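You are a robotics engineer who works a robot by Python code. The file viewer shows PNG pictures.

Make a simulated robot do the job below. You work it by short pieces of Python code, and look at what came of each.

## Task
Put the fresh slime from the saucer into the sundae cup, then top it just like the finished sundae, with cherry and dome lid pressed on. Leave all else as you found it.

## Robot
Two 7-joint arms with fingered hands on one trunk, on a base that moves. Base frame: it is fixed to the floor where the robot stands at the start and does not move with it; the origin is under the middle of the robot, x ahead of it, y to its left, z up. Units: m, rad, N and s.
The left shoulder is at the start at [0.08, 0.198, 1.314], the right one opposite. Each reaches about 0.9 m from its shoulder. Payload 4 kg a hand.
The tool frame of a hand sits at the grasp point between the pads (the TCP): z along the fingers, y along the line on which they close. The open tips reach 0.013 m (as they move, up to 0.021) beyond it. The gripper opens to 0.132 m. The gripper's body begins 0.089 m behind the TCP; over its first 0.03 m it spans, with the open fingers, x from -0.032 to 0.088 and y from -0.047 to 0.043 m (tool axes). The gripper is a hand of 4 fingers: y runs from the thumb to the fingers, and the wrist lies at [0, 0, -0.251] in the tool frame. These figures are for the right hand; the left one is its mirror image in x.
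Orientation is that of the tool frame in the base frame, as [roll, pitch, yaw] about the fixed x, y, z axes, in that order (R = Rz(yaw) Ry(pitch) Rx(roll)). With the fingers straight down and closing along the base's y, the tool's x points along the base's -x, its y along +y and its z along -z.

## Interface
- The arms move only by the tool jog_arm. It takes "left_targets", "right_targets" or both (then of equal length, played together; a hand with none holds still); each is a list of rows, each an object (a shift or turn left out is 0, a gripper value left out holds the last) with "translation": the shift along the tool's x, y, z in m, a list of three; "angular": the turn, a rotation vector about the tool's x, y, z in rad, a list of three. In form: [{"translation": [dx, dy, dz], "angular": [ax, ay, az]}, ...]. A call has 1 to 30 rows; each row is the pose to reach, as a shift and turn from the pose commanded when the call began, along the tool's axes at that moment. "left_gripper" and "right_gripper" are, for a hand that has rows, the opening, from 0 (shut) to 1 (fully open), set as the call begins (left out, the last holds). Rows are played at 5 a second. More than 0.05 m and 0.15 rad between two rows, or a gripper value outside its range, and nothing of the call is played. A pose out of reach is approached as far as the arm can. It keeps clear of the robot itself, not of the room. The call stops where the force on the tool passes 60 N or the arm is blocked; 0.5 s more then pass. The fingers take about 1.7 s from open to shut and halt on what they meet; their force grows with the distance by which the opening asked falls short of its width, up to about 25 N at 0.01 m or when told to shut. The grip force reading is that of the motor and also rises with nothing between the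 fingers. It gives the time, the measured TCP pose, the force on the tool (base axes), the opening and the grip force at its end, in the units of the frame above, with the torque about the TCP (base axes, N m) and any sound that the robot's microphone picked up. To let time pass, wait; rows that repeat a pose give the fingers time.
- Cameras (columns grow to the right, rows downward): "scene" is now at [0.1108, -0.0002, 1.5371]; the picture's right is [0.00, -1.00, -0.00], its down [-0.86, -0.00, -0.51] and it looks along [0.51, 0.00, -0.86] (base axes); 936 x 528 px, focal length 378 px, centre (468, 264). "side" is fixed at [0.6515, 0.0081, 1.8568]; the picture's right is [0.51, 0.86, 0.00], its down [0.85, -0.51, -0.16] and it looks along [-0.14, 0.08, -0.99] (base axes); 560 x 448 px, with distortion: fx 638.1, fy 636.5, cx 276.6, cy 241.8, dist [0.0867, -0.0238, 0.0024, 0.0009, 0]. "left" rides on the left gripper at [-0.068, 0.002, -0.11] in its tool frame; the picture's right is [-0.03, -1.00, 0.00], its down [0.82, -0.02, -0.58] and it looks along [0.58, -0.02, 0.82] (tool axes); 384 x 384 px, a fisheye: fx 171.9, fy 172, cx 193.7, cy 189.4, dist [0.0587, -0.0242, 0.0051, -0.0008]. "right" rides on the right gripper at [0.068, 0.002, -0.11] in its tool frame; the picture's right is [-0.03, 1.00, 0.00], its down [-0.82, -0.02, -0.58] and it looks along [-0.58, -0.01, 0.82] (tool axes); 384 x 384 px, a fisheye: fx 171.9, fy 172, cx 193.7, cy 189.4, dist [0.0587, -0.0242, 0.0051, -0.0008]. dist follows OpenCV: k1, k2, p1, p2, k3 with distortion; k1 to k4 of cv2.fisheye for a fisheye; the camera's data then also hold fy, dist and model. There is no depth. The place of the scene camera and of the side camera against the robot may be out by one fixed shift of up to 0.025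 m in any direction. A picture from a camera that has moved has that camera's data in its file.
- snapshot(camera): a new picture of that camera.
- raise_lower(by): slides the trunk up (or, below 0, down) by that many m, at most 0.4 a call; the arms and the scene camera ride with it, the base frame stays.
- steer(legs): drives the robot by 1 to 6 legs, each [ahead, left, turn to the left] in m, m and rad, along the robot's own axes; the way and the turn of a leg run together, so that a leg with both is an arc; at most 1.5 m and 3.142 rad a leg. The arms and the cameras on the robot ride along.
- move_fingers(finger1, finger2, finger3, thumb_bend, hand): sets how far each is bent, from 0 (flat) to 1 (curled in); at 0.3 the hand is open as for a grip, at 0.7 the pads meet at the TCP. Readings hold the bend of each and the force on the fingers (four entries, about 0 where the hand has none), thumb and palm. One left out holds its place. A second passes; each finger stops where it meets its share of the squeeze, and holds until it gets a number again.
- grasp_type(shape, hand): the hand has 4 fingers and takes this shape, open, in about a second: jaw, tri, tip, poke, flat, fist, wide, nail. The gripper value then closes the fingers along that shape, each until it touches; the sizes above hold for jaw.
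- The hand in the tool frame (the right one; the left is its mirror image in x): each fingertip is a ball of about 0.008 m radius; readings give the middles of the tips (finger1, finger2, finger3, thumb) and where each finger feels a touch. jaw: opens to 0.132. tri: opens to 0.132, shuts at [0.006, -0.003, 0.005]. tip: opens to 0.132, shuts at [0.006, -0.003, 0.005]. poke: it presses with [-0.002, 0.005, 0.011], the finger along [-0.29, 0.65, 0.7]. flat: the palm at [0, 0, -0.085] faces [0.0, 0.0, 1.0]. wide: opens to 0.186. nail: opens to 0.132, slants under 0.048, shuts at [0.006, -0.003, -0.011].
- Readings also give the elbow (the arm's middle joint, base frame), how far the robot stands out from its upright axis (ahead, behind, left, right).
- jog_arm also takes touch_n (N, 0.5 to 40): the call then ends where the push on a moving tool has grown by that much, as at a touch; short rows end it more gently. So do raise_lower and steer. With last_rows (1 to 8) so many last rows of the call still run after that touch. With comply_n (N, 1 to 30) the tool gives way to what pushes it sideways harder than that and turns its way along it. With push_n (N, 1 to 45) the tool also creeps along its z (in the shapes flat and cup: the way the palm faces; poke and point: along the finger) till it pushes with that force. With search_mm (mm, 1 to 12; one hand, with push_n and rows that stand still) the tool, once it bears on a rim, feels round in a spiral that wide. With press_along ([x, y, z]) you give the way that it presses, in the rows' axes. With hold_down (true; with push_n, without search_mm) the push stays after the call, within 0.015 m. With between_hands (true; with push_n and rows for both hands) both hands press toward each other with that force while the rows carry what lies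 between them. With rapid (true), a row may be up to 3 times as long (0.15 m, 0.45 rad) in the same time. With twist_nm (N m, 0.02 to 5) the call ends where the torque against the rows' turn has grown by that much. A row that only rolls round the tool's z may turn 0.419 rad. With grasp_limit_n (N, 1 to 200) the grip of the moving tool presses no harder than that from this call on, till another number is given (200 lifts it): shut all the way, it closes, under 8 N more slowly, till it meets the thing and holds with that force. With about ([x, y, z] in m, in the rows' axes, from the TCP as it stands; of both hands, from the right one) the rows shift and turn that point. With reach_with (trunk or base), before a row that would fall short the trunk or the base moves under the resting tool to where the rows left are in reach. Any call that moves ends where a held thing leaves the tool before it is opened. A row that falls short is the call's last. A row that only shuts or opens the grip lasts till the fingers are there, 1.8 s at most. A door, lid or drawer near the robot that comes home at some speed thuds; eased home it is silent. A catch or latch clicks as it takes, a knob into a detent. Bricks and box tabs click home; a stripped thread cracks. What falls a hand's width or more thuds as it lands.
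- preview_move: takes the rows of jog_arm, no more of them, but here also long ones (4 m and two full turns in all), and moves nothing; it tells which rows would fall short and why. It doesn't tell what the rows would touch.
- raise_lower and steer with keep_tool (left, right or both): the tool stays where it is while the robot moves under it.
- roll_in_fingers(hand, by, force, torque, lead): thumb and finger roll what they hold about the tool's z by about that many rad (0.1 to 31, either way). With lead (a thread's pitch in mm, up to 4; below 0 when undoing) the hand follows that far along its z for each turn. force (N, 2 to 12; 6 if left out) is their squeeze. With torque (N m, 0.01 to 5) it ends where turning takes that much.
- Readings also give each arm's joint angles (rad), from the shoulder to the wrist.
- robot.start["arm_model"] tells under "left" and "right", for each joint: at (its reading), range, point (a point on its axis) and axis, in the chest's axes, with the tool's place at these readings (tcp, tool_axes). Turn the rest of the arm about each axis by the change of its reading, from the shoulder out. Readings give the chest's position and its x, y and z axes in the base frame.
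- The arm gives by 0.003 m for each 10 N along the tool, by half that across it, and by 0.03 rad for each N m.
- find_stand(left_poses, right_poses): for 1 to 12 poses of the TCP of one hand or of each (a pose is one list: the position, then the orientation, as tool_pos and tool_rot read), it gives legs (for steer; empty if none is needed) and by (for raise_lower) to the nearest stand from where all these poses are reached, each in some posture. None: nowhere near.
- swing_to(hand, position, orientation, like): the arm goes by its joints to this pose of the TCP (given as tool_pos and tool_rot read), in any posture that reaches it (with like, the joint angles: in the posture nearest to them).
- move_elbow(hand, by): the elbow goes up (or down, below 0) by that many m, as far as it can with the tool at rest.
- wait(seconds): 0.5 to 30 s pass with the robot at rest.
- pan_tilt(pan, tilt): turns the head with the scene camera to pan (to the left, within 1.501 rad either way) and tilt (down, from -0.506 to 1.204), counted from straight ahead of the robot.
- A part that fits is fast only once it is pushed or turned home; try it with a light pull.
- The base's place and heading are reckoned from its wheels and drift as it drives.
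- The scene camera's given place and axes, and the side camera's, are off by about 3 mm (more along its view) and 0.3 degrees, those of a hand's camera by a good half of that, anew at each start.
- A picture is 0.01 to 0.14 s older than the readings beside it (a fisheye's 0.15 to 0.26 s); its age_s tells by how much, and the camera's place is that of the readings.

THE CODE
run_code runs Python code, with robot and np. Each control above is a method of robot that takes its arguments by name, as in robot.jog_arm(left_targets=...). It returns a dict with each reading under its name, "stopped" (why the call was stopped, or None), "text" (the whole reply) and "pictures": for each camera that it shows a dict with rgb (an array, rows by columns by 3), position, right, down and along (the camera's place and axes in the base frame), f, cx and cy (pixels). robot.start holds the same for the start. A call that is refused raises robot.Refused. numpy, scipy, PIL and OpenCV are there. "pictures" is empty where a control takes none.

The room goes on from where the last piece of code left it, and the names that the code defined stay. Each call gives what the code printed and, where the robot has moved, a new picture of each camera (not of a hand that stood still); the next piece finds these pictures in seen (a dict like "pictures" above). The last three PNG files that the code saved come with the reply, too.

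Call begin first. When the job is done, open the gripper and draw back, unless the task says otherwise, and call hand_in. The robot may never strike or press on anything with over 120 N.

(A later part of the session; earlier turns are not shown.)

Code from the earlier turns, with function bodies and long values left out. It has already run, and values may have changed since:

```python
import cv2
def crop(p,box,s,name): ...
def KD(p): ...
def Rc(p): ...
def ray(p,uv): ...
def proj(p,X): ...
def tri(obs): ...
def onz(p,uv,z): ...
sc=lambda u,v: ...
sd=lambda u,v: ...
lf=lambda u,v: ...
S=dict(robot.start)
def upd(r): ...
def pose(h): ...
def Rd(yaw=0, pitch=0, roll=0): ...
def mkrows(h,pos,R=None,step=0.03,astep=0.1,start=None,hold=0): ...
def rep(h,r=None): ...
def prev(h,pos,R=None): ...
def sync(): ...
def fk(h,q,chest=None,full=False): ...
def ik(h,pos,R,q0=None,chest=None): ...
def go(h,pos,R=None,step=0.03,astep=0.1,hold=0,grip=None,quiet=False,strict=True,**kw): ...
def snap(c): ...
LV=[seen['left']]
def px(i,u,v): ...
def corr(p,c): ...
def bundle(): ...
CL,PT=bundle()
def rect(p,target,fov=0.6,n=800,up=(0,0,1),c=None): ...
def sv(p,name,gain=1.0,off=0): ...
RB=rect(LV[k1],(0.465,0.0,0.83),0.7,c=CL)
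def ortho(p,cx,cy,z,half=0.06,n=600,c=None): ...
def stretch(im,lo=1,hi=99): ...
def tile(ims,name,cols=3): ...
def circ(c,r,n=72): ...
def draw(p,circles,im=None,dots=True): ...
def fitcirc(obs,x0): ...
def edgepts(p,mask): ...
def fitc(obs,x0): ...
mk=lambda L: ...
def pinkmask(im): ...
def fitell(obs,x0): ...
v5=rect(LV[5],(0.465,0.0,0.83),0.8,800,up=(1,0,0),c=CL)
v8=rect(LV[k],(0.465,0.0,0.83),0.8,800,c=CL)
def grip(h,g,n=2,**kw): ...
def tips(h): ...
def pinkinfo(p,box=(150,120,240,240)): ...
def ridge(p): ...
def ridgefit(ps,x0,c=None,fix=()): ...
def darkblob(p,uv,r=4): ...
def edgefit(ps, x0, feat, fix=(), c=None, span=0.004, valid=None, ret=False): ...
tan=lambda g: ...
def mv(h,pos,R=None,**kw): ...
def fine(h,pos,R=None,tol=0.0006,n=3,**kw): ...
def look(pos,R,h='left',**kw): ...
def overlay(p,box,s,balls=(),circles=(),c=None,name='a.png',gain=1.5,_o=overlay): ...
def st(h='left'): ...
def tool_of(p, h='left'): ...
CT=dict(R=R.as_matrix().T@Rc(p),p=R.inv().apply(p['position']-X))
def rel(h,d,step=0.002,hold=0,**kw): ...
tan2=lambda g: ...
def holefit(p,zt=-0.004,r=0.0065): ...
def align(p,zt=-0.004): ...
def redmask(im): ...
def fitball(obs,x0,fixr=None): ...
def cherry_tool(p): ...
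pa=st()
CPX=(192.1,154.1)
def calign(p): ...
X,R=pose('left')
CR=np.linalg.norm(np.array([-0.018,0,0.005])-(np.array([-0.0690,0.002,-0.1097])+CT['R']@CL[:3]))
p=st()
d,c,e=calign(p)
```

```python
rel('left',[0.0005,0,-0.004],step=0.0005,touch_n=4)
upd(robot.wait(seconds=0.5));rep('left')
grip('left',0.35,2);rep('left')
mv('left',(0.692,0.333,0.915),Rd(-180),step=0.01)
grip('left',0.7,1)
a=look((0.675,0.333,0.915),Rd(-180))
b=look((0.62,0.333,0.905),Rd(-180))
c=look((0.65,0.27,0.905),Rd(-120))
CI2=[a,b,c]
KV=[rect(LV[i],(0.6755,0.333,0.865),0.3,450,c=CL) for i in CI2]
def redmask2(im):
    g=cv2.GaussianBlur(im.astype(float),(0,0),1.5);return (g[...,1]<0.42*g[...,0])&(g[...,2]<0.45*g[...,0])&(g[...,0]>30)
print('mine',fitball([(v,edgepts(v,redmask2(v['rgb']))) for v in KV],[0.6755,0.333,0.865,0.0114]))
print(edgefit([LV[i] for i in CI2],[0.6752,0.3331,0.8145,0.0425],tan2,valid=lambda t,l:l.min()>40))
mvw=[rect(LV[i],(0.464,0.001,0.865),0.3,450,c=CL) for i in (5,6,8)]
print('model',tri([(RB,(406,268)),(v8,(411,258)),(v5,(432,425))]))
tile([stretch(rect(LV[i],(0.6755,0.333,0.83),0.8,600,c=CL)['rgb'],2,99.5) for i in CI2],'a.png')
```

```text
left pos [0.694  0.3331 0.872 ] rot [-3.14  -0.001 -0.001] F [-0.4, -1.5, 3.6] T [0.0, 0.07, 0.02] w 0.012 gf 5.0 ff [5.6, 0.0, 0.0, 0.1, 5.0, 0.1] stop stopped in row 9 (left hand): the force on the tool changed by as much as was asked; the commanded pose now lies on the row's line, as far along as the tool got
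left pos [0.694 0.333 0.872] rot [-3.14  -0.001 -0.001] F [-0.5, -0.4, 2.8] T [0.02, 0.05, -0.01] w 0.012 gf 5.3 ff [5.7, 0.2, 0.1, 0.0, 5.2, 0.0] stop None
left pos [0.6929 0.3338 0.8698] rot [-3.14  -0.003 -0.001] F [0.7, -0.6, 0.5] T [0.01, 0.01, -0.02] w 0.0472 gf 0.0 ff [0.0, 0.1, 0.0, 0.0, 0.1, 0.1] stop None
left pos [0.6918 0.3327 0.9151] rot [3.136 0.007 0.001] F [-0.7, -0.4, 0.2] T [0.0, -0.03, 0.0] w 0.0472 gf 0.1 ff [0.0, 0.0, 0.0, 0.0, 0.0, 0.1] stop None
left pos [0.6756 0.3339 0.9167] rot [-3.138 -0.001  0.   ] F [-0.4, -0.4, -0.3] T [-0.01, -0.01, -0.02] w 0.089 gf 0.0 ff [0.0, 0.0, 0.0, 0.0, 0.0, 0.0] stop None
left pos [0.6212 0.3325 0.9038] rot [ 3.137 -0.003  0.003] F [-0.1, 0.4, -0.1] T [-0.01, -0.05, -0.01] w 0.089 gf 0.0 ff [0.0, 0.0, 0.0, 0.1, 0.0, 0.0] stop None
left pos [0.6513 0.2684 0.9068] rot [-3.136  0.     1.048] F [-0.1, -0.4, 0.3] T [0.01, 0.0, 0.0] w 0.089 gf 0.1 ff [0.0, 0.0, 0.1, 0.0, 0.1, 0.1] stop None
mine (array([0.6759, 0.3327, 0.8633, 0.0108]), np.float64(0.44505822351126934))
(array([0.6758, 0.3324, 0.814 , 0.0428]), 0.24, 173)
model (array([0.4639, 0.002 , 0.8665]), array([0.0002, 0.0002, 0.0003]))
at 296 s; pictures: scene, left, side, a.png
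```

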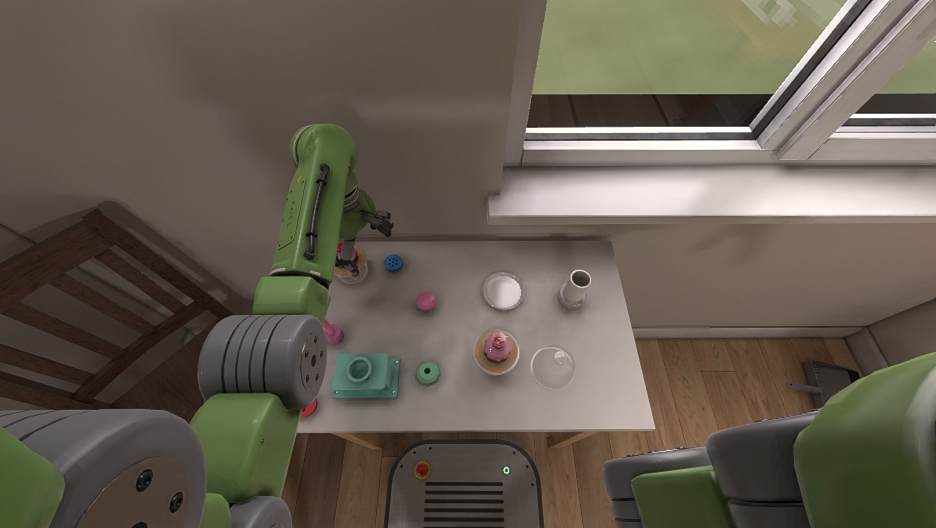

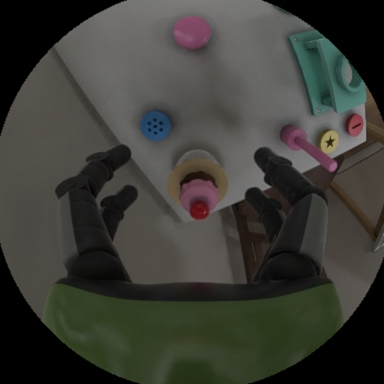

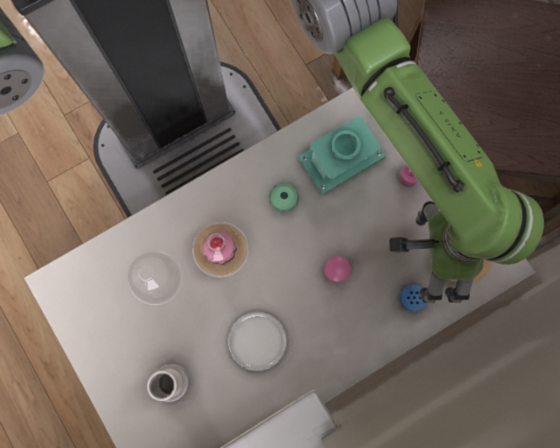

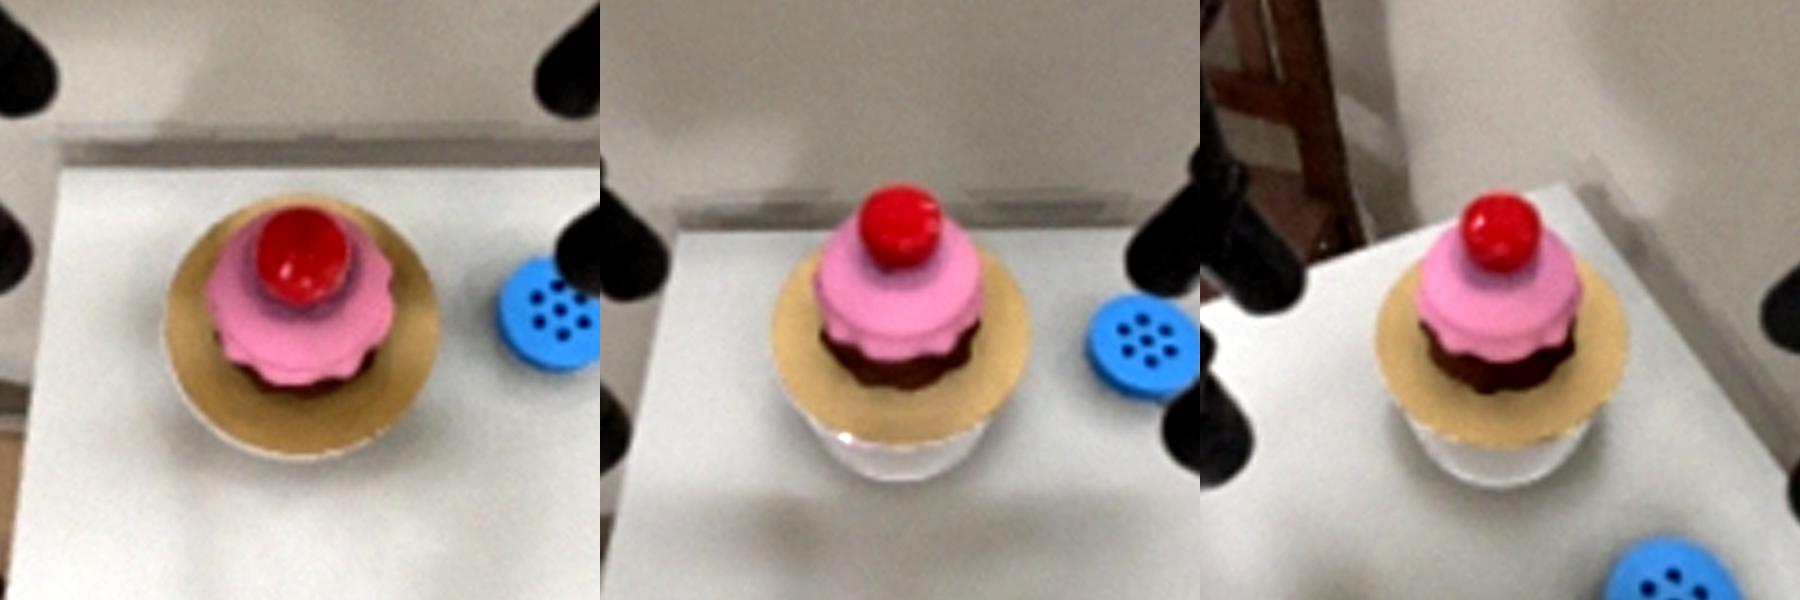

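```python
mv('left',(0.60,0.15,0.95),Rd(-130))
a=look((0.50,-0.10,0.95),Rd(-110))
b=look((0.442,-0.118,0.90),Rd(-100),grip=0.9)
DI2=[24,25,26,a,b];print(DI2,S['left_joint angles'])
for i in DI2: print(i,ridgefit([LV[i]],[0.442,-0.118,0.765,0.046],fix=(2,)),ridgefit([LV[i]],[0.442,-0.118,0.845,0.013],fix=(2,)))
dr,_=ridgefit([LV[i] for i in DI2],[0.442,-0.118,0.765,0.046]);dk,_=ridgefit([LV[i] for i in DI2],[0.442,-0.118,0.845,0.013]);print(dr,dk)
DV=[rect(LV[i],(0.442,-0.118,0.80),0.75,600,c=CL) for i in DI2]
tile([draw(v,[(dr[:3],dr[3]),(dk[:3],dk[3])],stretch(v['rgb'],12,99.8)) for v in DV],'b.png')
```

```text
left pos [0.5983 0.1528 0.9475] rot [ 3.14  -0.007  0.874] F [-0.7, 0.0, -0.7] T [0.05, 0.01, 0.0] w 0.089 gf 0.0 ff [0.0, 0.1, 0.0, 0.0, 0.0, 0.0] stop None
left pos [ 0.5001 -0.1036  0.9488] rot [-3.138  0.004  1.223] F [0.0, 1.0, 0.9] T [-0.02, -0.01, -0.02] w 0.089 gf 0.0 ff [0.0, 0.0, 0.0, 0.0, 0.0, 0.0] stop None
left pos [ 0.4438 -0.1165  0.9007] rot [ 3.139 -0.006  1.397] F [0.1, 1.0, -0.4] T [-0.01, -0.01, 0.0] w 0.1172 gf 0.0 ff [0.1, 0.1, 0.0, 0.1, 0.0, 0.0] stop None
[24, 25, 26, 36, 37] [-1.016, -0.183, 1.536, 0.26, 0.646, -1.974, 1.491]
24 (array([ 0.4408, -0.119 ,  0.765 ,  0.045 ]), np.float64(3.073416412165369)) (array([ 0.4402, -0.1185,  0.845 ,  0.0108]), np.float64(2.8555757027920854))
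25 (array([ 0.4406, -0.1164,  0.765 ,  0.0441]), np.float64(1.888283085330777)) (array([ 0.441 , -0.1181,  0.845 ,  0.0117]), np.float64(2.819125903644292))
26 (array([ 0.4418, -0.1184,  0.765 ,  0.0449]), np.float64(2.7923057948367713)) (array([ 0.4425, -0.1154,  0.845 ,  0.0087]), np.float64(2.0499194564905054))
36 (array([ 0.4403, -0.116 ,  0.765 ,  0.0452]), np.float64(2.426957956933817)) (array([ 0.4422, -0.119 ,  0.845 ,  0.0119]), np.float64(2.354442220455471))
37 (array([ 0.4409, -0.117 ,  0.765 ,  0.0445]), np.float64(3.1695287449201666)) (array([ 0.4416, -0.1178,  0.845 ,  0.014 ]), np.float64(1.1173205883099864))
[ 0.4408 -0.1176  0.7673  0.0443] [ 0.4405 -0.1177  0.848   0.0111]
at 302 s; pictures: scene, left, side, b.png
```

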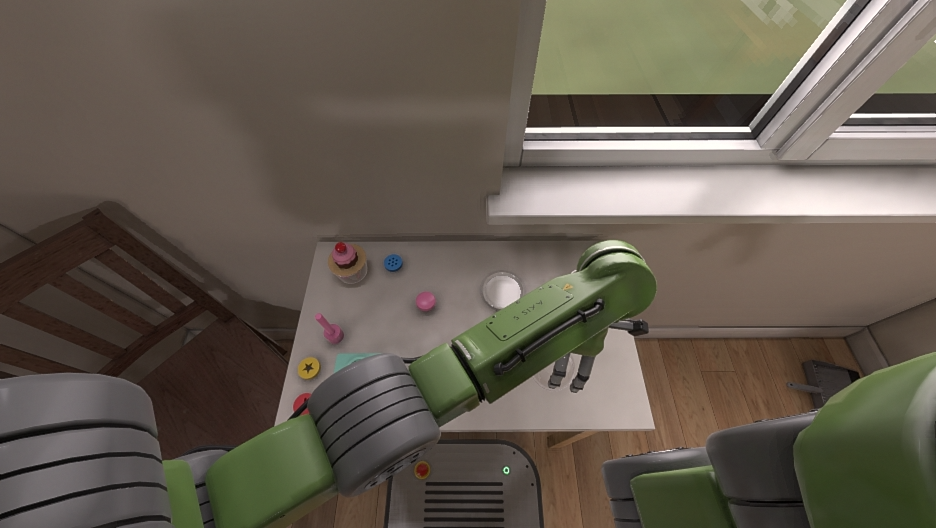

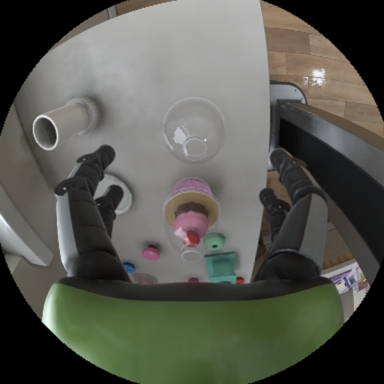

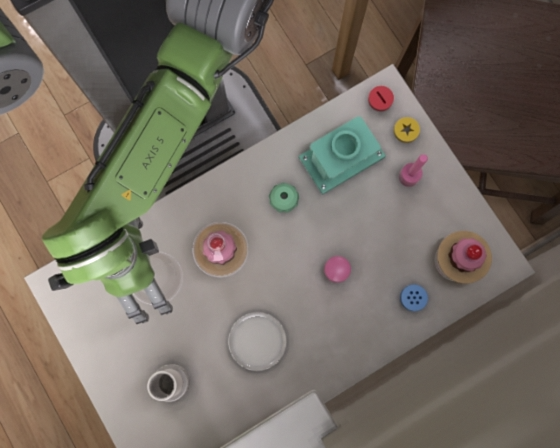

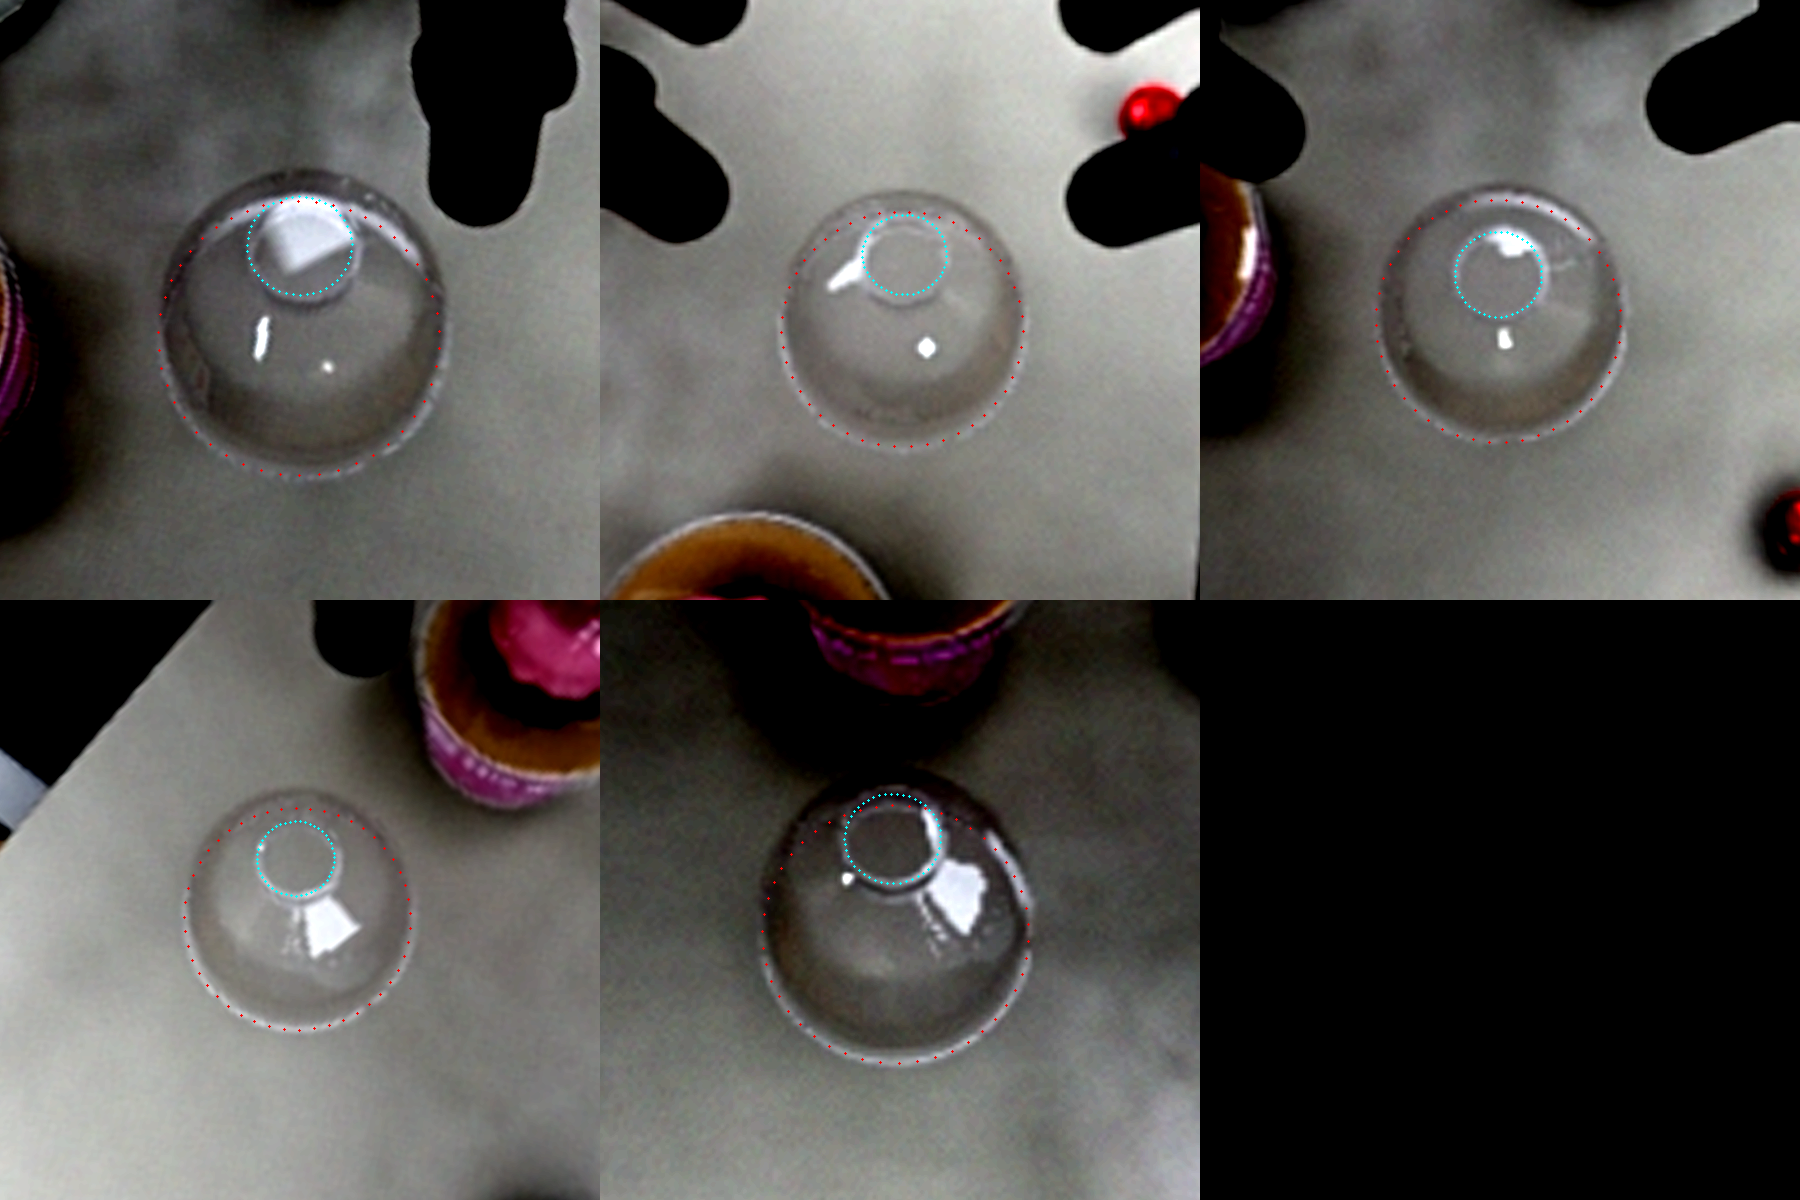

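```python
grip('left',0.82,1)
fine('left',(0.4408,-0.1176,0.865),Rd(-100),step=0.012,tol=0.001,n=2)
mv('left',(0.4408,-0.1176,0.80),step=0.005,touch_n=2.5)
assert not S['stopped']
fine('left',(0.4408,-0.1176,0.786),step=0.004,tol=0.001,n=2)
p0=st();print(ridgefit([p0],dr,fix=(2,3)))
r=grip('left',0.0,4,grasp_limit_n=8);rep('left');print(r.get('left_touch'),r['left_fingertips'])
p=st();print(ridgefit([p],dr,fix=(2,3)))
tile([overlay(q,(110,90,280,290),4,[],[(dr[:3],dr[3]),(dk[:3],dk[3])],CL,gain=1.5) for q in(p0,p)],'a.png',2)
```

```text
left pos [ 0.4401 -0.1179  0.8667] rot [3.141 0.002 1.404] F [0.6, -0.6, -0.6] T [0.0, -0.01, -0.03] w 0.1068 gf 0.1 ff [0.1, 0.1, 0.1, 0.1, 0.1, 0.1] stop None
left pos [ 0.4418 -0.119   0.801 ] rot [-3.139  0.001  1.395] F [-0.1, -0.4, 0.1] T [-0.02, -0.01, 0.0] w 0.1068 gf 0.1 ff [0.2, 0.1, 0.1, 0.0, 0.1, 0.0] stop None
left pos [ 0.4398 -0.1184  0.7861] rot [3.138 0.    1.396] F [0.4, -0.8, 1.0] T [-0.02, 0.01, -0.03] w 0.1068 gf 0.1 ff [0.1, 0.0, 0.0, 0.0, 0.1, 0.0] stop None
(array([ 0.4417, -0.1163,  0.7673,  0.0443]), np.float64(1.583364960002225))
left pos [ 0.4398 -0.1184  0.7863] rot [3.138 0.    1.396] F [0.0, -1.1, 0.4] T [-0.02, 0.03, -0.02] w 0.0765 gf 7.6 ff [6.8, 5.9, 7.1, 0.0, 5.4, 0.0] stop None
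[[-0.0174, 0.0402, 0.0062], [0.0159, 0.0393, 0.0062], [0.0171, -0.0422, 0.0063], [-0.0165, -0.0421, 0.0064]] [[-0.0177, 0.0447, 0.0058], [0.0179, 0.0456, 0.0049], [0.018, -0.0474, 0.0045], [-0.0184, -0.047, 0.0053]]
(array([ 0.4388, -0.1161,  0.7673,  0.0443]), np.float64(1.8578323065452378))
at 313 s; pictures: scene, left, side, a.png
```

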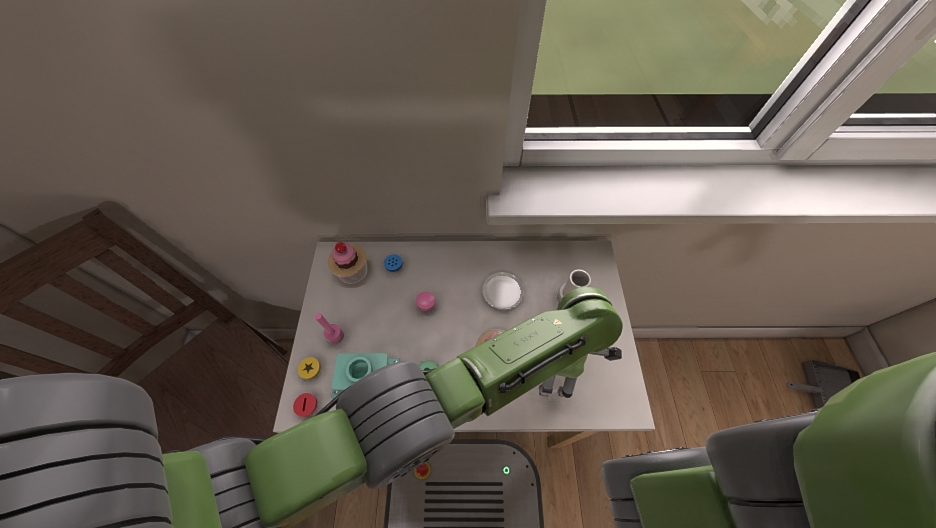

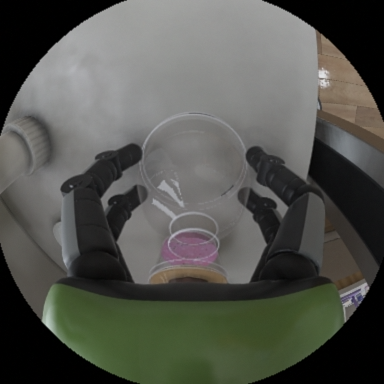

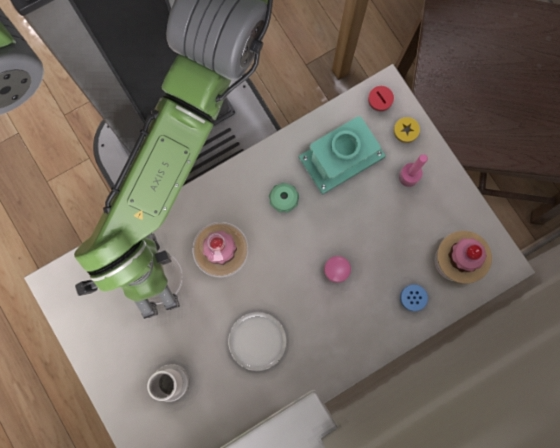

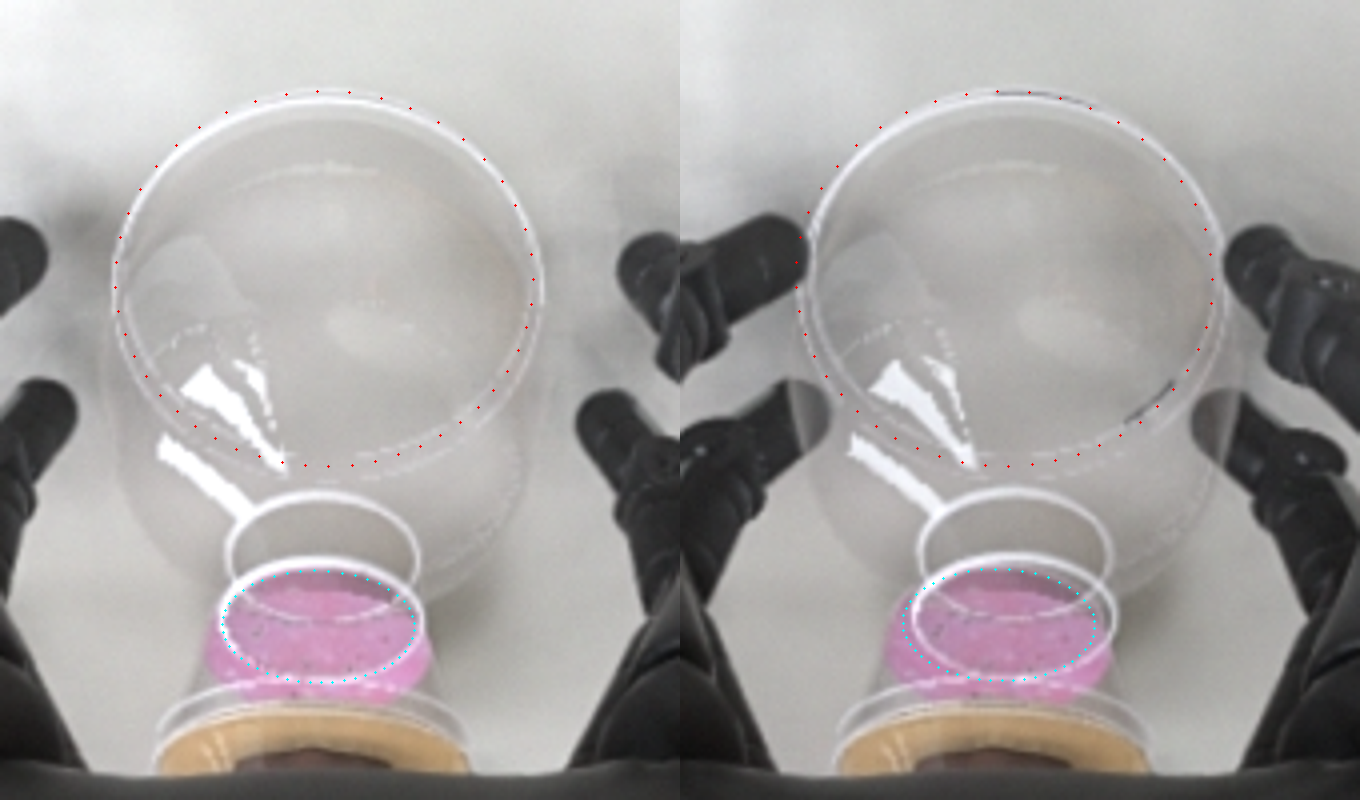

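```python
rel('left',[0,0,0.02],step=0.006)
pl=st();print(S.get('left_touch'))
assert S['left_gripper_width']>0.07
mv('left',(0.442,-0.12,0.95),Rd(-100),step=0.02)
mv('left',(0.60,0.10,0.95),Rd(-150),step=0.025)
mv('left',(0.6757,0.3315,0.94),Rd(-180),step=0.025)
fine('left',(0.6757,0.3315,0.915),step=0.01,tol=0.001,n=2)
p=st();print(S.get('left_touch'));X,R=pose('left')
DT=np.array([-0.0002,-0.0012,0.0253])
e=edgefit([p],[0.6757,0.3326,0.8145,0.0425],tan2,fix=(2,3),valid=lambda t,l:l.min()>40);print(e,X+R.apply(DT))
ring=ridgefit([p],np.r_[X+R.apply(DT-[0,0,0.006]),0.0445],fix=(2,3));print(ring)
overlay(p,(110,80,280,290),5,[],[(e[0][:3],0.0425),(ring[0][:3],0.0445),(X+R.apply(DT-[0,0,0.087]),0.0111)],CL,gain=2);
```

```text
left pos [ 0.4411 -0.1169  0.806 ] rot [3.137 0.    1.396] F [0.3, 0.0, 0.5] T [0.01, -0.04, 0.02] w 0.0764 gf 7.8 ff [6.6, 5.9, 7.0, 0.0, 5.3, 0.1] stop None
[[-0.0167, 0.04, 0.0061], [0.0159, 0.0404, 0.0061], [0.0174, -0.0428, 0.0061], [-0.0149, -0.0423, 0.006]]
left pos [ 0.4417 -0.121   0.9495] rot [-3.14   0.001  1.395] F [-0.6, 0.3, 1.0] T [-0.01, -0.03, -0.01] w 0.0762 gf 8.4 ff [6.5, 5.9, 7.0, 0.1, 5.3, 0.0] stop None
left pos [0.6014 0.0997 0.9525] rot [-3.142  0.     0.522] F [-0.2, 0.3, 0.0] T [-0.01, 0.0, 0.01] w 0.0761 gf 8.2 ff [6.6, 5.8, 6.8, 0.1, 5.3, 0.1] stop None
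left pos [0.6747 0.332  0.9367] rot [-3.137  0.005  0.006] F [-0.3, 0.2, -0.6] T [0.0, -0.03, 0.0] w 0.0761 gf 8.1 ff [6.6, 5.8, 6.9, 0.0, 5.4, 0.0] stop None
left pos [0.6764 0.3321 0.9149] rot [ 3.141 -0.004 -0.002] F [0.8, 0.7, 0.2] T [-0.01, -0.01, -0.01] w 0.0759 gf 7.7 ff [7.3, 6.1, 7.3, 0.0, 6.6, 0.0] stop None
[[-0.0171, 0.0398, 0.0061], [0.016, 0.0407, 0.0062], [0.0166, -0.0405, 0.0066], [-0.0157, -0.0418, 0.0065]]
(array([0.6758, 0.3323, 0.8145, 0.0425]), 0.18, 51) [0.6764 0.3333 0.8896]
(array([0.676 , 0.3334, 0.8956, 0.0445]), np.float64(1.8758945284075996))
at 324 s; pictures: scene, left, side, a.png
```

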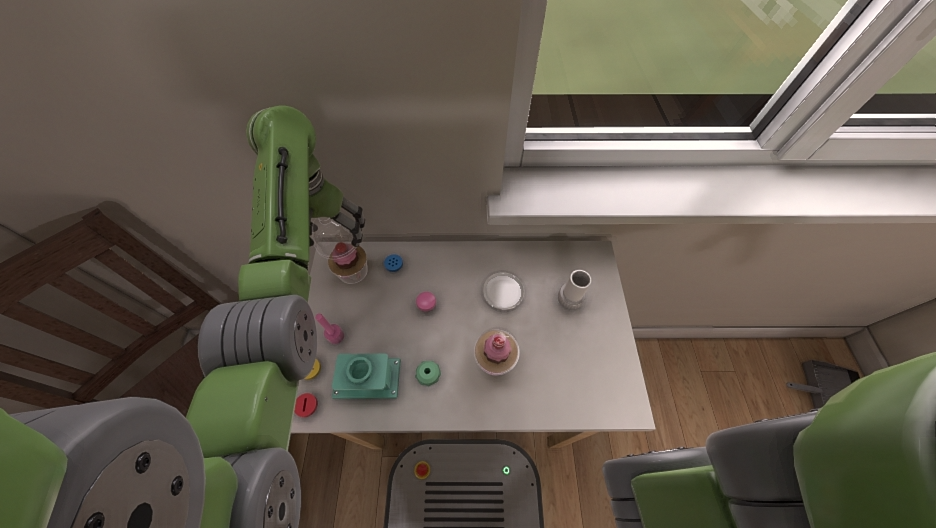

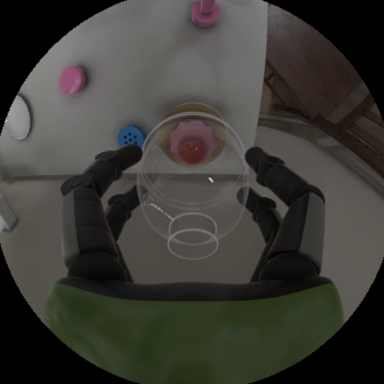

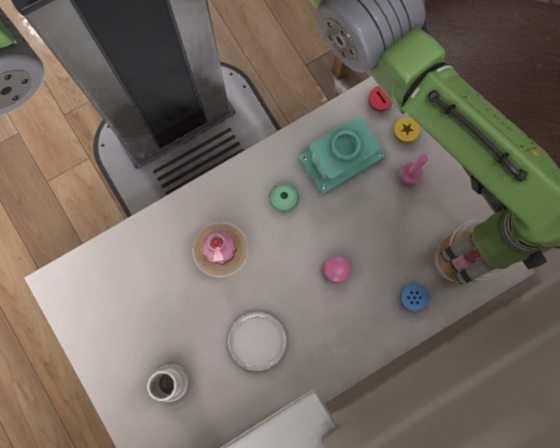

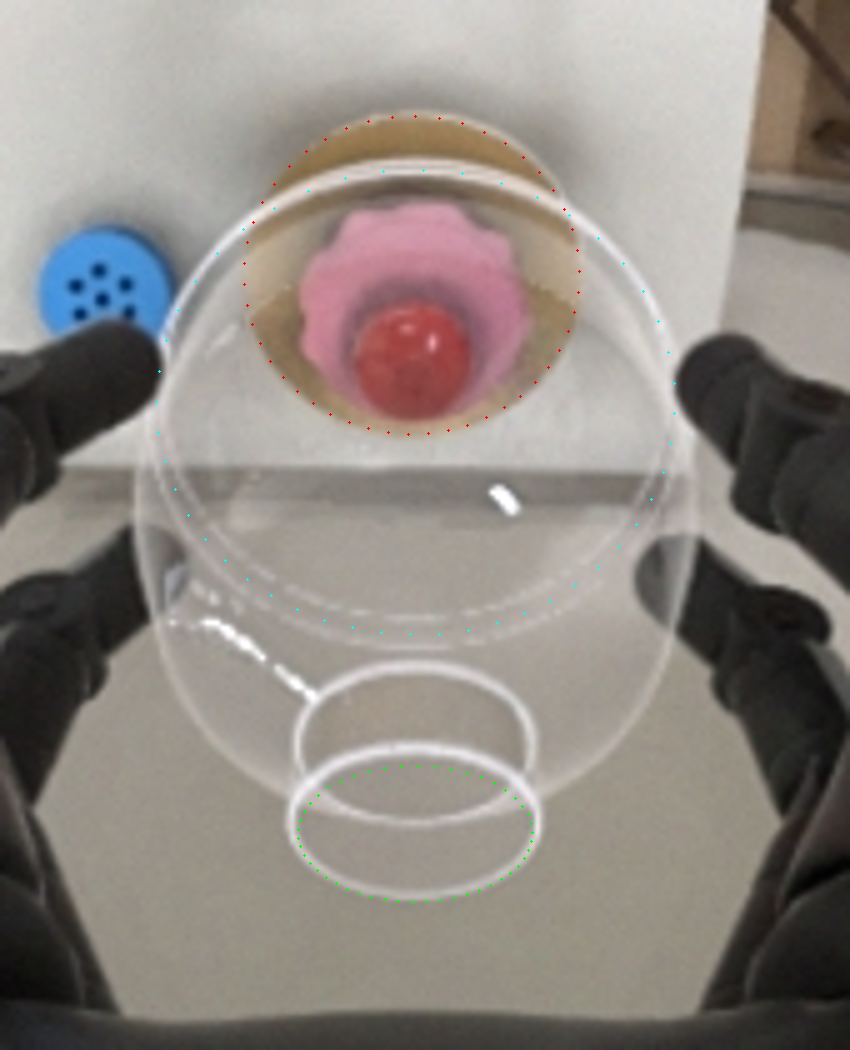

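```python
def dalign(p):
    X,R=pose('left')
    e=edgefit([p],[0.6757,0.3326,0.8145,0.0425],tan2,fix=(2,3),valid=lambda t,l:l.min()>30)
    # dome axis from the fixed camera-in-tool transform
    q=corr(p,CL);M=Rc(p)@CTR.T;c=p['position']+M@(DT-CTP)
    d=e[0][:2]-c[:2];print('disc',e,'dome bottom',c,'delta mm',d*1000,'tool',X+R.apply(DT));return d,c,e[0]
CTR=np.array([[-0.0255,0.8165,0.5768],[-0.9996,-0.0207,-0.015],[-0.0004,-0.5770,0.8167]]);CTP=np.array([-0.0690,0.002,-0.1097])
d,c,e=dalign(p)
rel('left',[d[0],d[1],0.862-pose('left')[0][2]],step=0.004,touch_n=2)
p=st();d,c,e=dalign(p)
rel('left',[d[0],d[1],0.846-pose('left')[0][2]],step=0.002,touch_n=2)
p=st();d,c,e=dalign(p)
overlay(p,(125,90,265,230),7,[],[(e[:3],0.0425),(c,0.0447),(c+[0,0,0.009],0.0447)],CL,gain=2);
```

```text
disc (array([0.6758, 0.3323, 0.8145, 0.0425]), 0.18, 51) dome bottom [0.6757 0.3335 0.89  ] delta mm [ 0.1699 -1.2655] tool [0.6764 0.3333 0.8896]
left pos [0.6768 0.3313 0.864 ] rot [ 3.141 -0.004 -0.002] F [-0.4, 0.2, -0.7] T [0.03, -0.02, -0.02] w 0.0755 gf 8.1 ff [7.5, 6.5, 8.0, 0.1, 6.4, 0.0] stop None
disc (array([0.6778, 0.3323, 0.8145, 0.0425]), 0.21, 22) dome bottom [0.6768 0.333  0.8371] delta mm [ 1.0375 -0.6846] tool [0.6766 0.3327 0.8382]
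left pos [0.677  0.3308 0.8458] rot [ 3.141 -0.004 -0.002] F [-0.1, 0.4, -0.3] T [0.0, 0.02, 0.01] w 0.0755 gf 8.3 ff [7.5, 6.5, 8.0, 0.0, 6.4, 0.0] stop None
disc (array([0.6785, 0.3337, 0.8145, 0.0425]), 0.28, 27) dome bottom [0.6776 0.3327 0.8205] delta mm [0.88   0.9697] tool [0.6768 0.3319 0.8205]
at 330 s; pictures: scene, left, side, a.png
```

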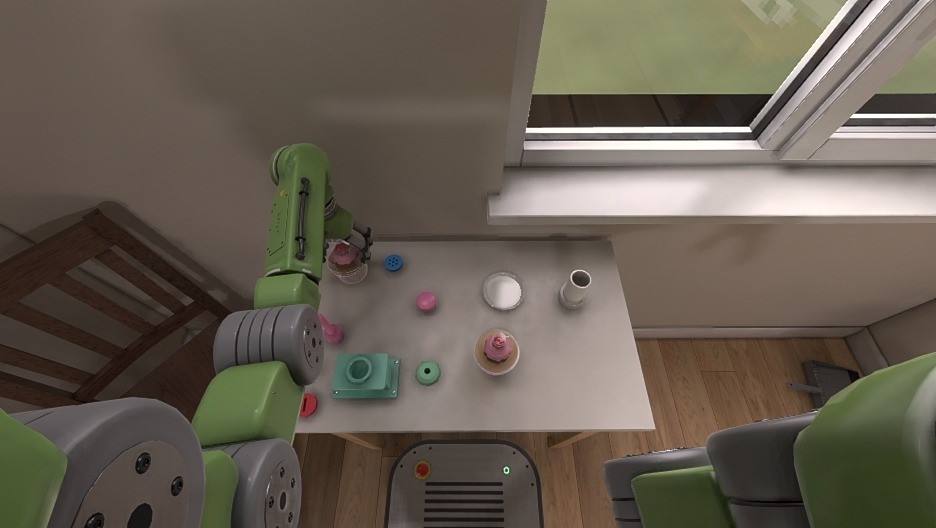

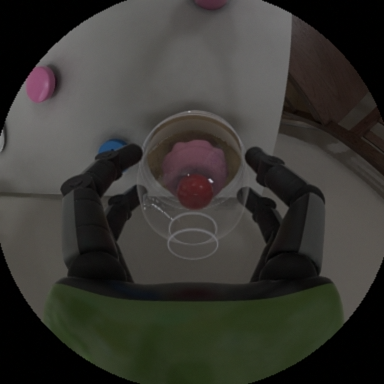

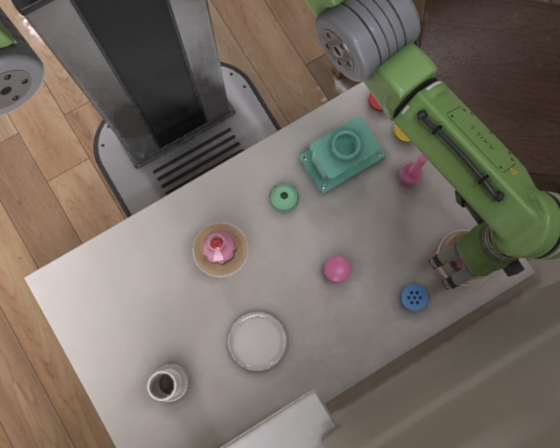

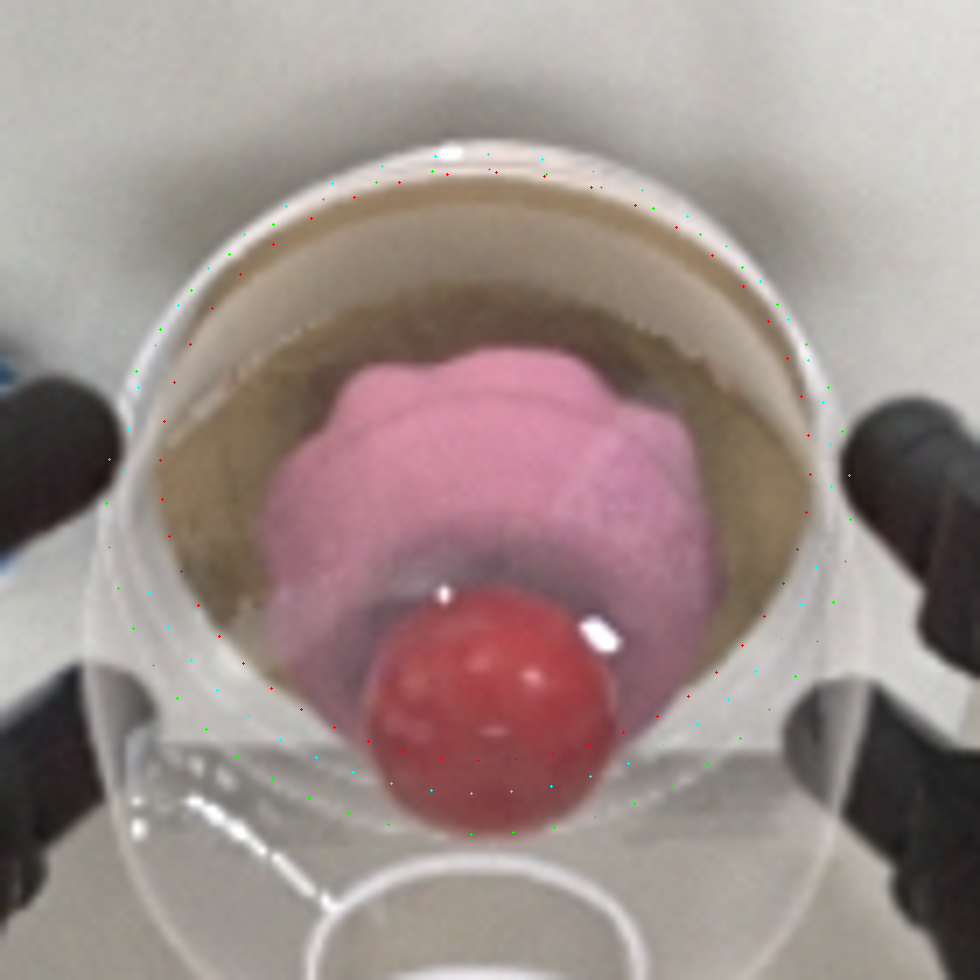

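```python
def dalign2(p):
    v=rect(p,(0.6759,0.3327,0.8645),0.42,450,c=CL)
    g=cv2.GaussianBlur(v['rgb'].astype(float),(0,0),2);m=(g[...,0]-g[...,2])/(g[...,0]+1)
    e=edgepts(v,m>0.29);b,err=fitball([(v,e)],[0.6759,0.3327,0.8645,0.0114],0.0116)
    o=v['position'];dd=b[:3]-o;cc=o+dd*(0.8645-o[2])/dd[2]
    M=Rc(p)@CTR.T;c=p['position']+M@(DT-CTP)
    print('cherry',b,err,cc,'dome',c,'delta',(cc-c)[:2]*1000);return (cc-c)[:2],cc,c
d,cc,c=dalign2(p)
# check the dome's ring in the hand, from the picture taken high above
ph=pl
M=Rc(ph)@CTR.T;c0=ph['position']+M@(DT-CTP)
for dz in(0,0.009): 
    rr=ridgefit([ph],np.r_[c0+[0,0,dz],0.045],fix=(2,));print(dz,rr,M.T@(rr[0][:3]-ph['position'])+CTP)
overlay(p,(125,90,265,230),6,[(cc,0.0116)],[((cc[0],cc[1],0.8145),0.0425),(c,0.045)],CL,gain=2);
overlay(ph,(125,90,265,230),6,[],[(c0,0.045),(c0+[0,0,0.009],0.045)],CL,gain=1.4,name='b.png');
```

```text
cherry [0.6757 0.3337 0.8644 0.0114] 0.14038328307484915 [0.6756 0.3337 0.8645] dome [0.6776 0.3327 0.8205] delta [-2.0322  0.9585]
0 (array([ 0.44  , -0.1147,  0.7807,  0.0448]), np.float64(3.591156916059209)) [ 0.001  -0.0013  0.0253]
0.009 (array([ 0.4401, -0.1155,  0.7897,  0.045 ]), np.float64(3.1251475144507848)) [ 0.0003 -0.001   0.0163]
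at 330 s; pictures: a.png, b.png
```

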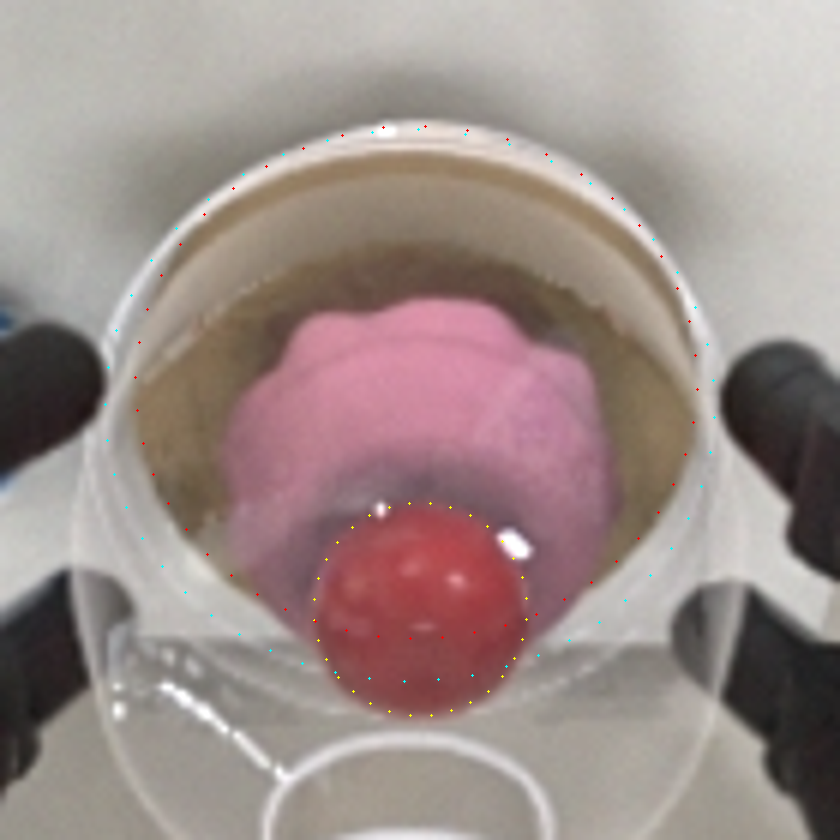

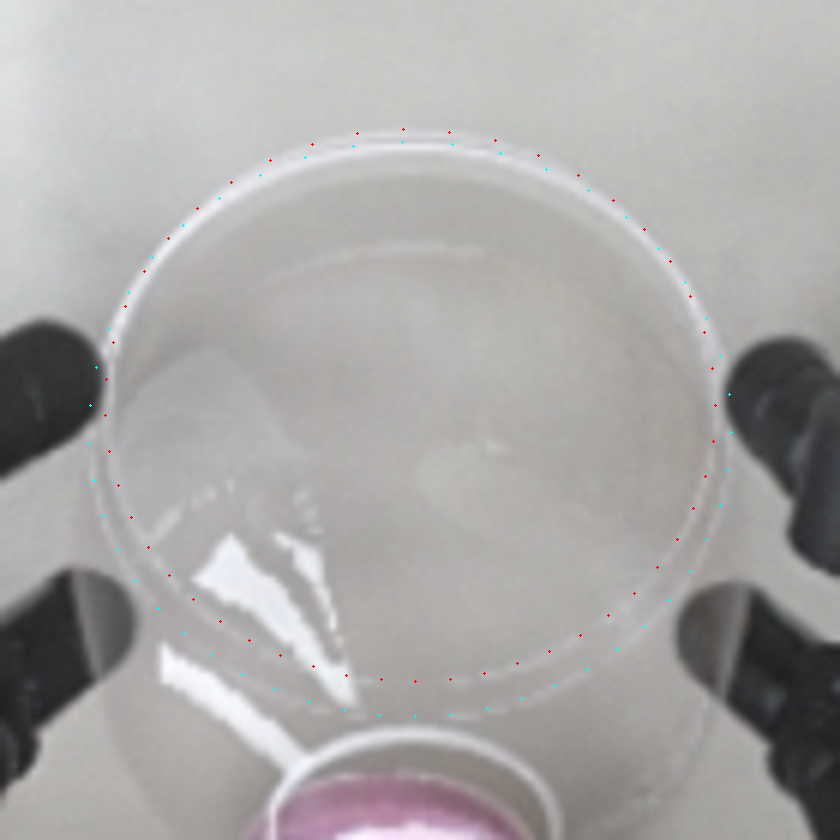

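```python
DT=np.array([0.0003,-0.0012,0.0253])
rel('left',[-0.0024,0.0012,-0.002],hold=1)
p=st();d,cc,c=dalign2(p)
if np.linalg.norm(d)>0.0007:
    rel('left',[d[0]*0.8,d[1]*0.8,0],hold=1);p=st();d,cc,c=dalign2(p)
assert np.linalg.norm(d)<0.0015
rel('left',[0,0,-0.018],step=0.0007,touch_n=2.5)
p=st();rep('left');print(S.get('left_touch'));d,cc,c=dalign2(p)
overlay(p,(125,90,265,260),6,[(cc,0.0116)],[((cc[0],cc[1],0.8145),0.0425),(c,0.045)],CL,gain=2);
crop(snap('scene'),(315,215,385,295),10,'b.png')
```

```text
left pos [0.6745 0.333  0.8419] rot [ 3.141 -0.004 -0.002] F [0.1, 0.0, 0.8] T [0.01, 0.01, -0.01] w 0.0755 gf 8.2 ff [7.5, 6.5, 8.0, 0.0, 6.6, 0.1] stop None
cherry [0.676  0.333  0.8634 0.0114] 0.2993032117167768 [0.6751 0.333  0.8645] dome [0.6758 0.3339 0.8178] delta [-0.7092 -0.9109]
left pos [0.6744 0.333  0.8416] rot [ 3.141 -0.004 -0.002] F [-0.1, 0.7, 0.6] T [-0.01, 0.0, -0.01] w 0.0755 gf 8.5 ff [7.5, 6.5, 8.0, 0.1, 6.5, 0.1] stop None
cherry [0.6764 0.3334 0.8633 0.0114] 0.29967476362724454 [0.6755 0.3334 0.8645] dome [0.6751 0.3345 0.8177] delta [ 0.3824 -1.0773]
left pos [0.6742 0.3318 0.8314] rot [ 3.14  -0.004 -0.002] F [0.6, 0.2, 0.8] T [-0.01, -0.02, 0.02] w 0.0758 gf 8.0 ff [7.5, 6.8, 8.1, 0.0, 6.5, 0.0] stop stopped in row 19 (left hand): the force on the tool changed by as much as was asked; the commanded pose now lies on the row's line, as far along as the tool got
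left pos [0.6746 0.3314 0.8312] rot [ 3.14  -0.004 -0.002] F [-0.8, -0.2, 1.7] T [0.0, -0.02, -0.02] w 0.0758 gf 8.0 ff [7.4, 6.5, 8.0, 0.0, 6.1, 0.0] stop None
[[-0.0164, 0.0401, 0.0064], [0.0165, 0.0397, 0.0071], [0.0169, -0.0411, 0.0062], [-0.0153, -0.0425, 0.006]]
cherry [0.6775 0.3315 0.858  0.0114] 0.766717663563338 [0.6719 0.3314 0.8645] dome [0.6739 0.3315 0.8072] delta [-2.0013 -0.1223]
at 337 s; pictures: scene, left, side, a.png, b.png
```

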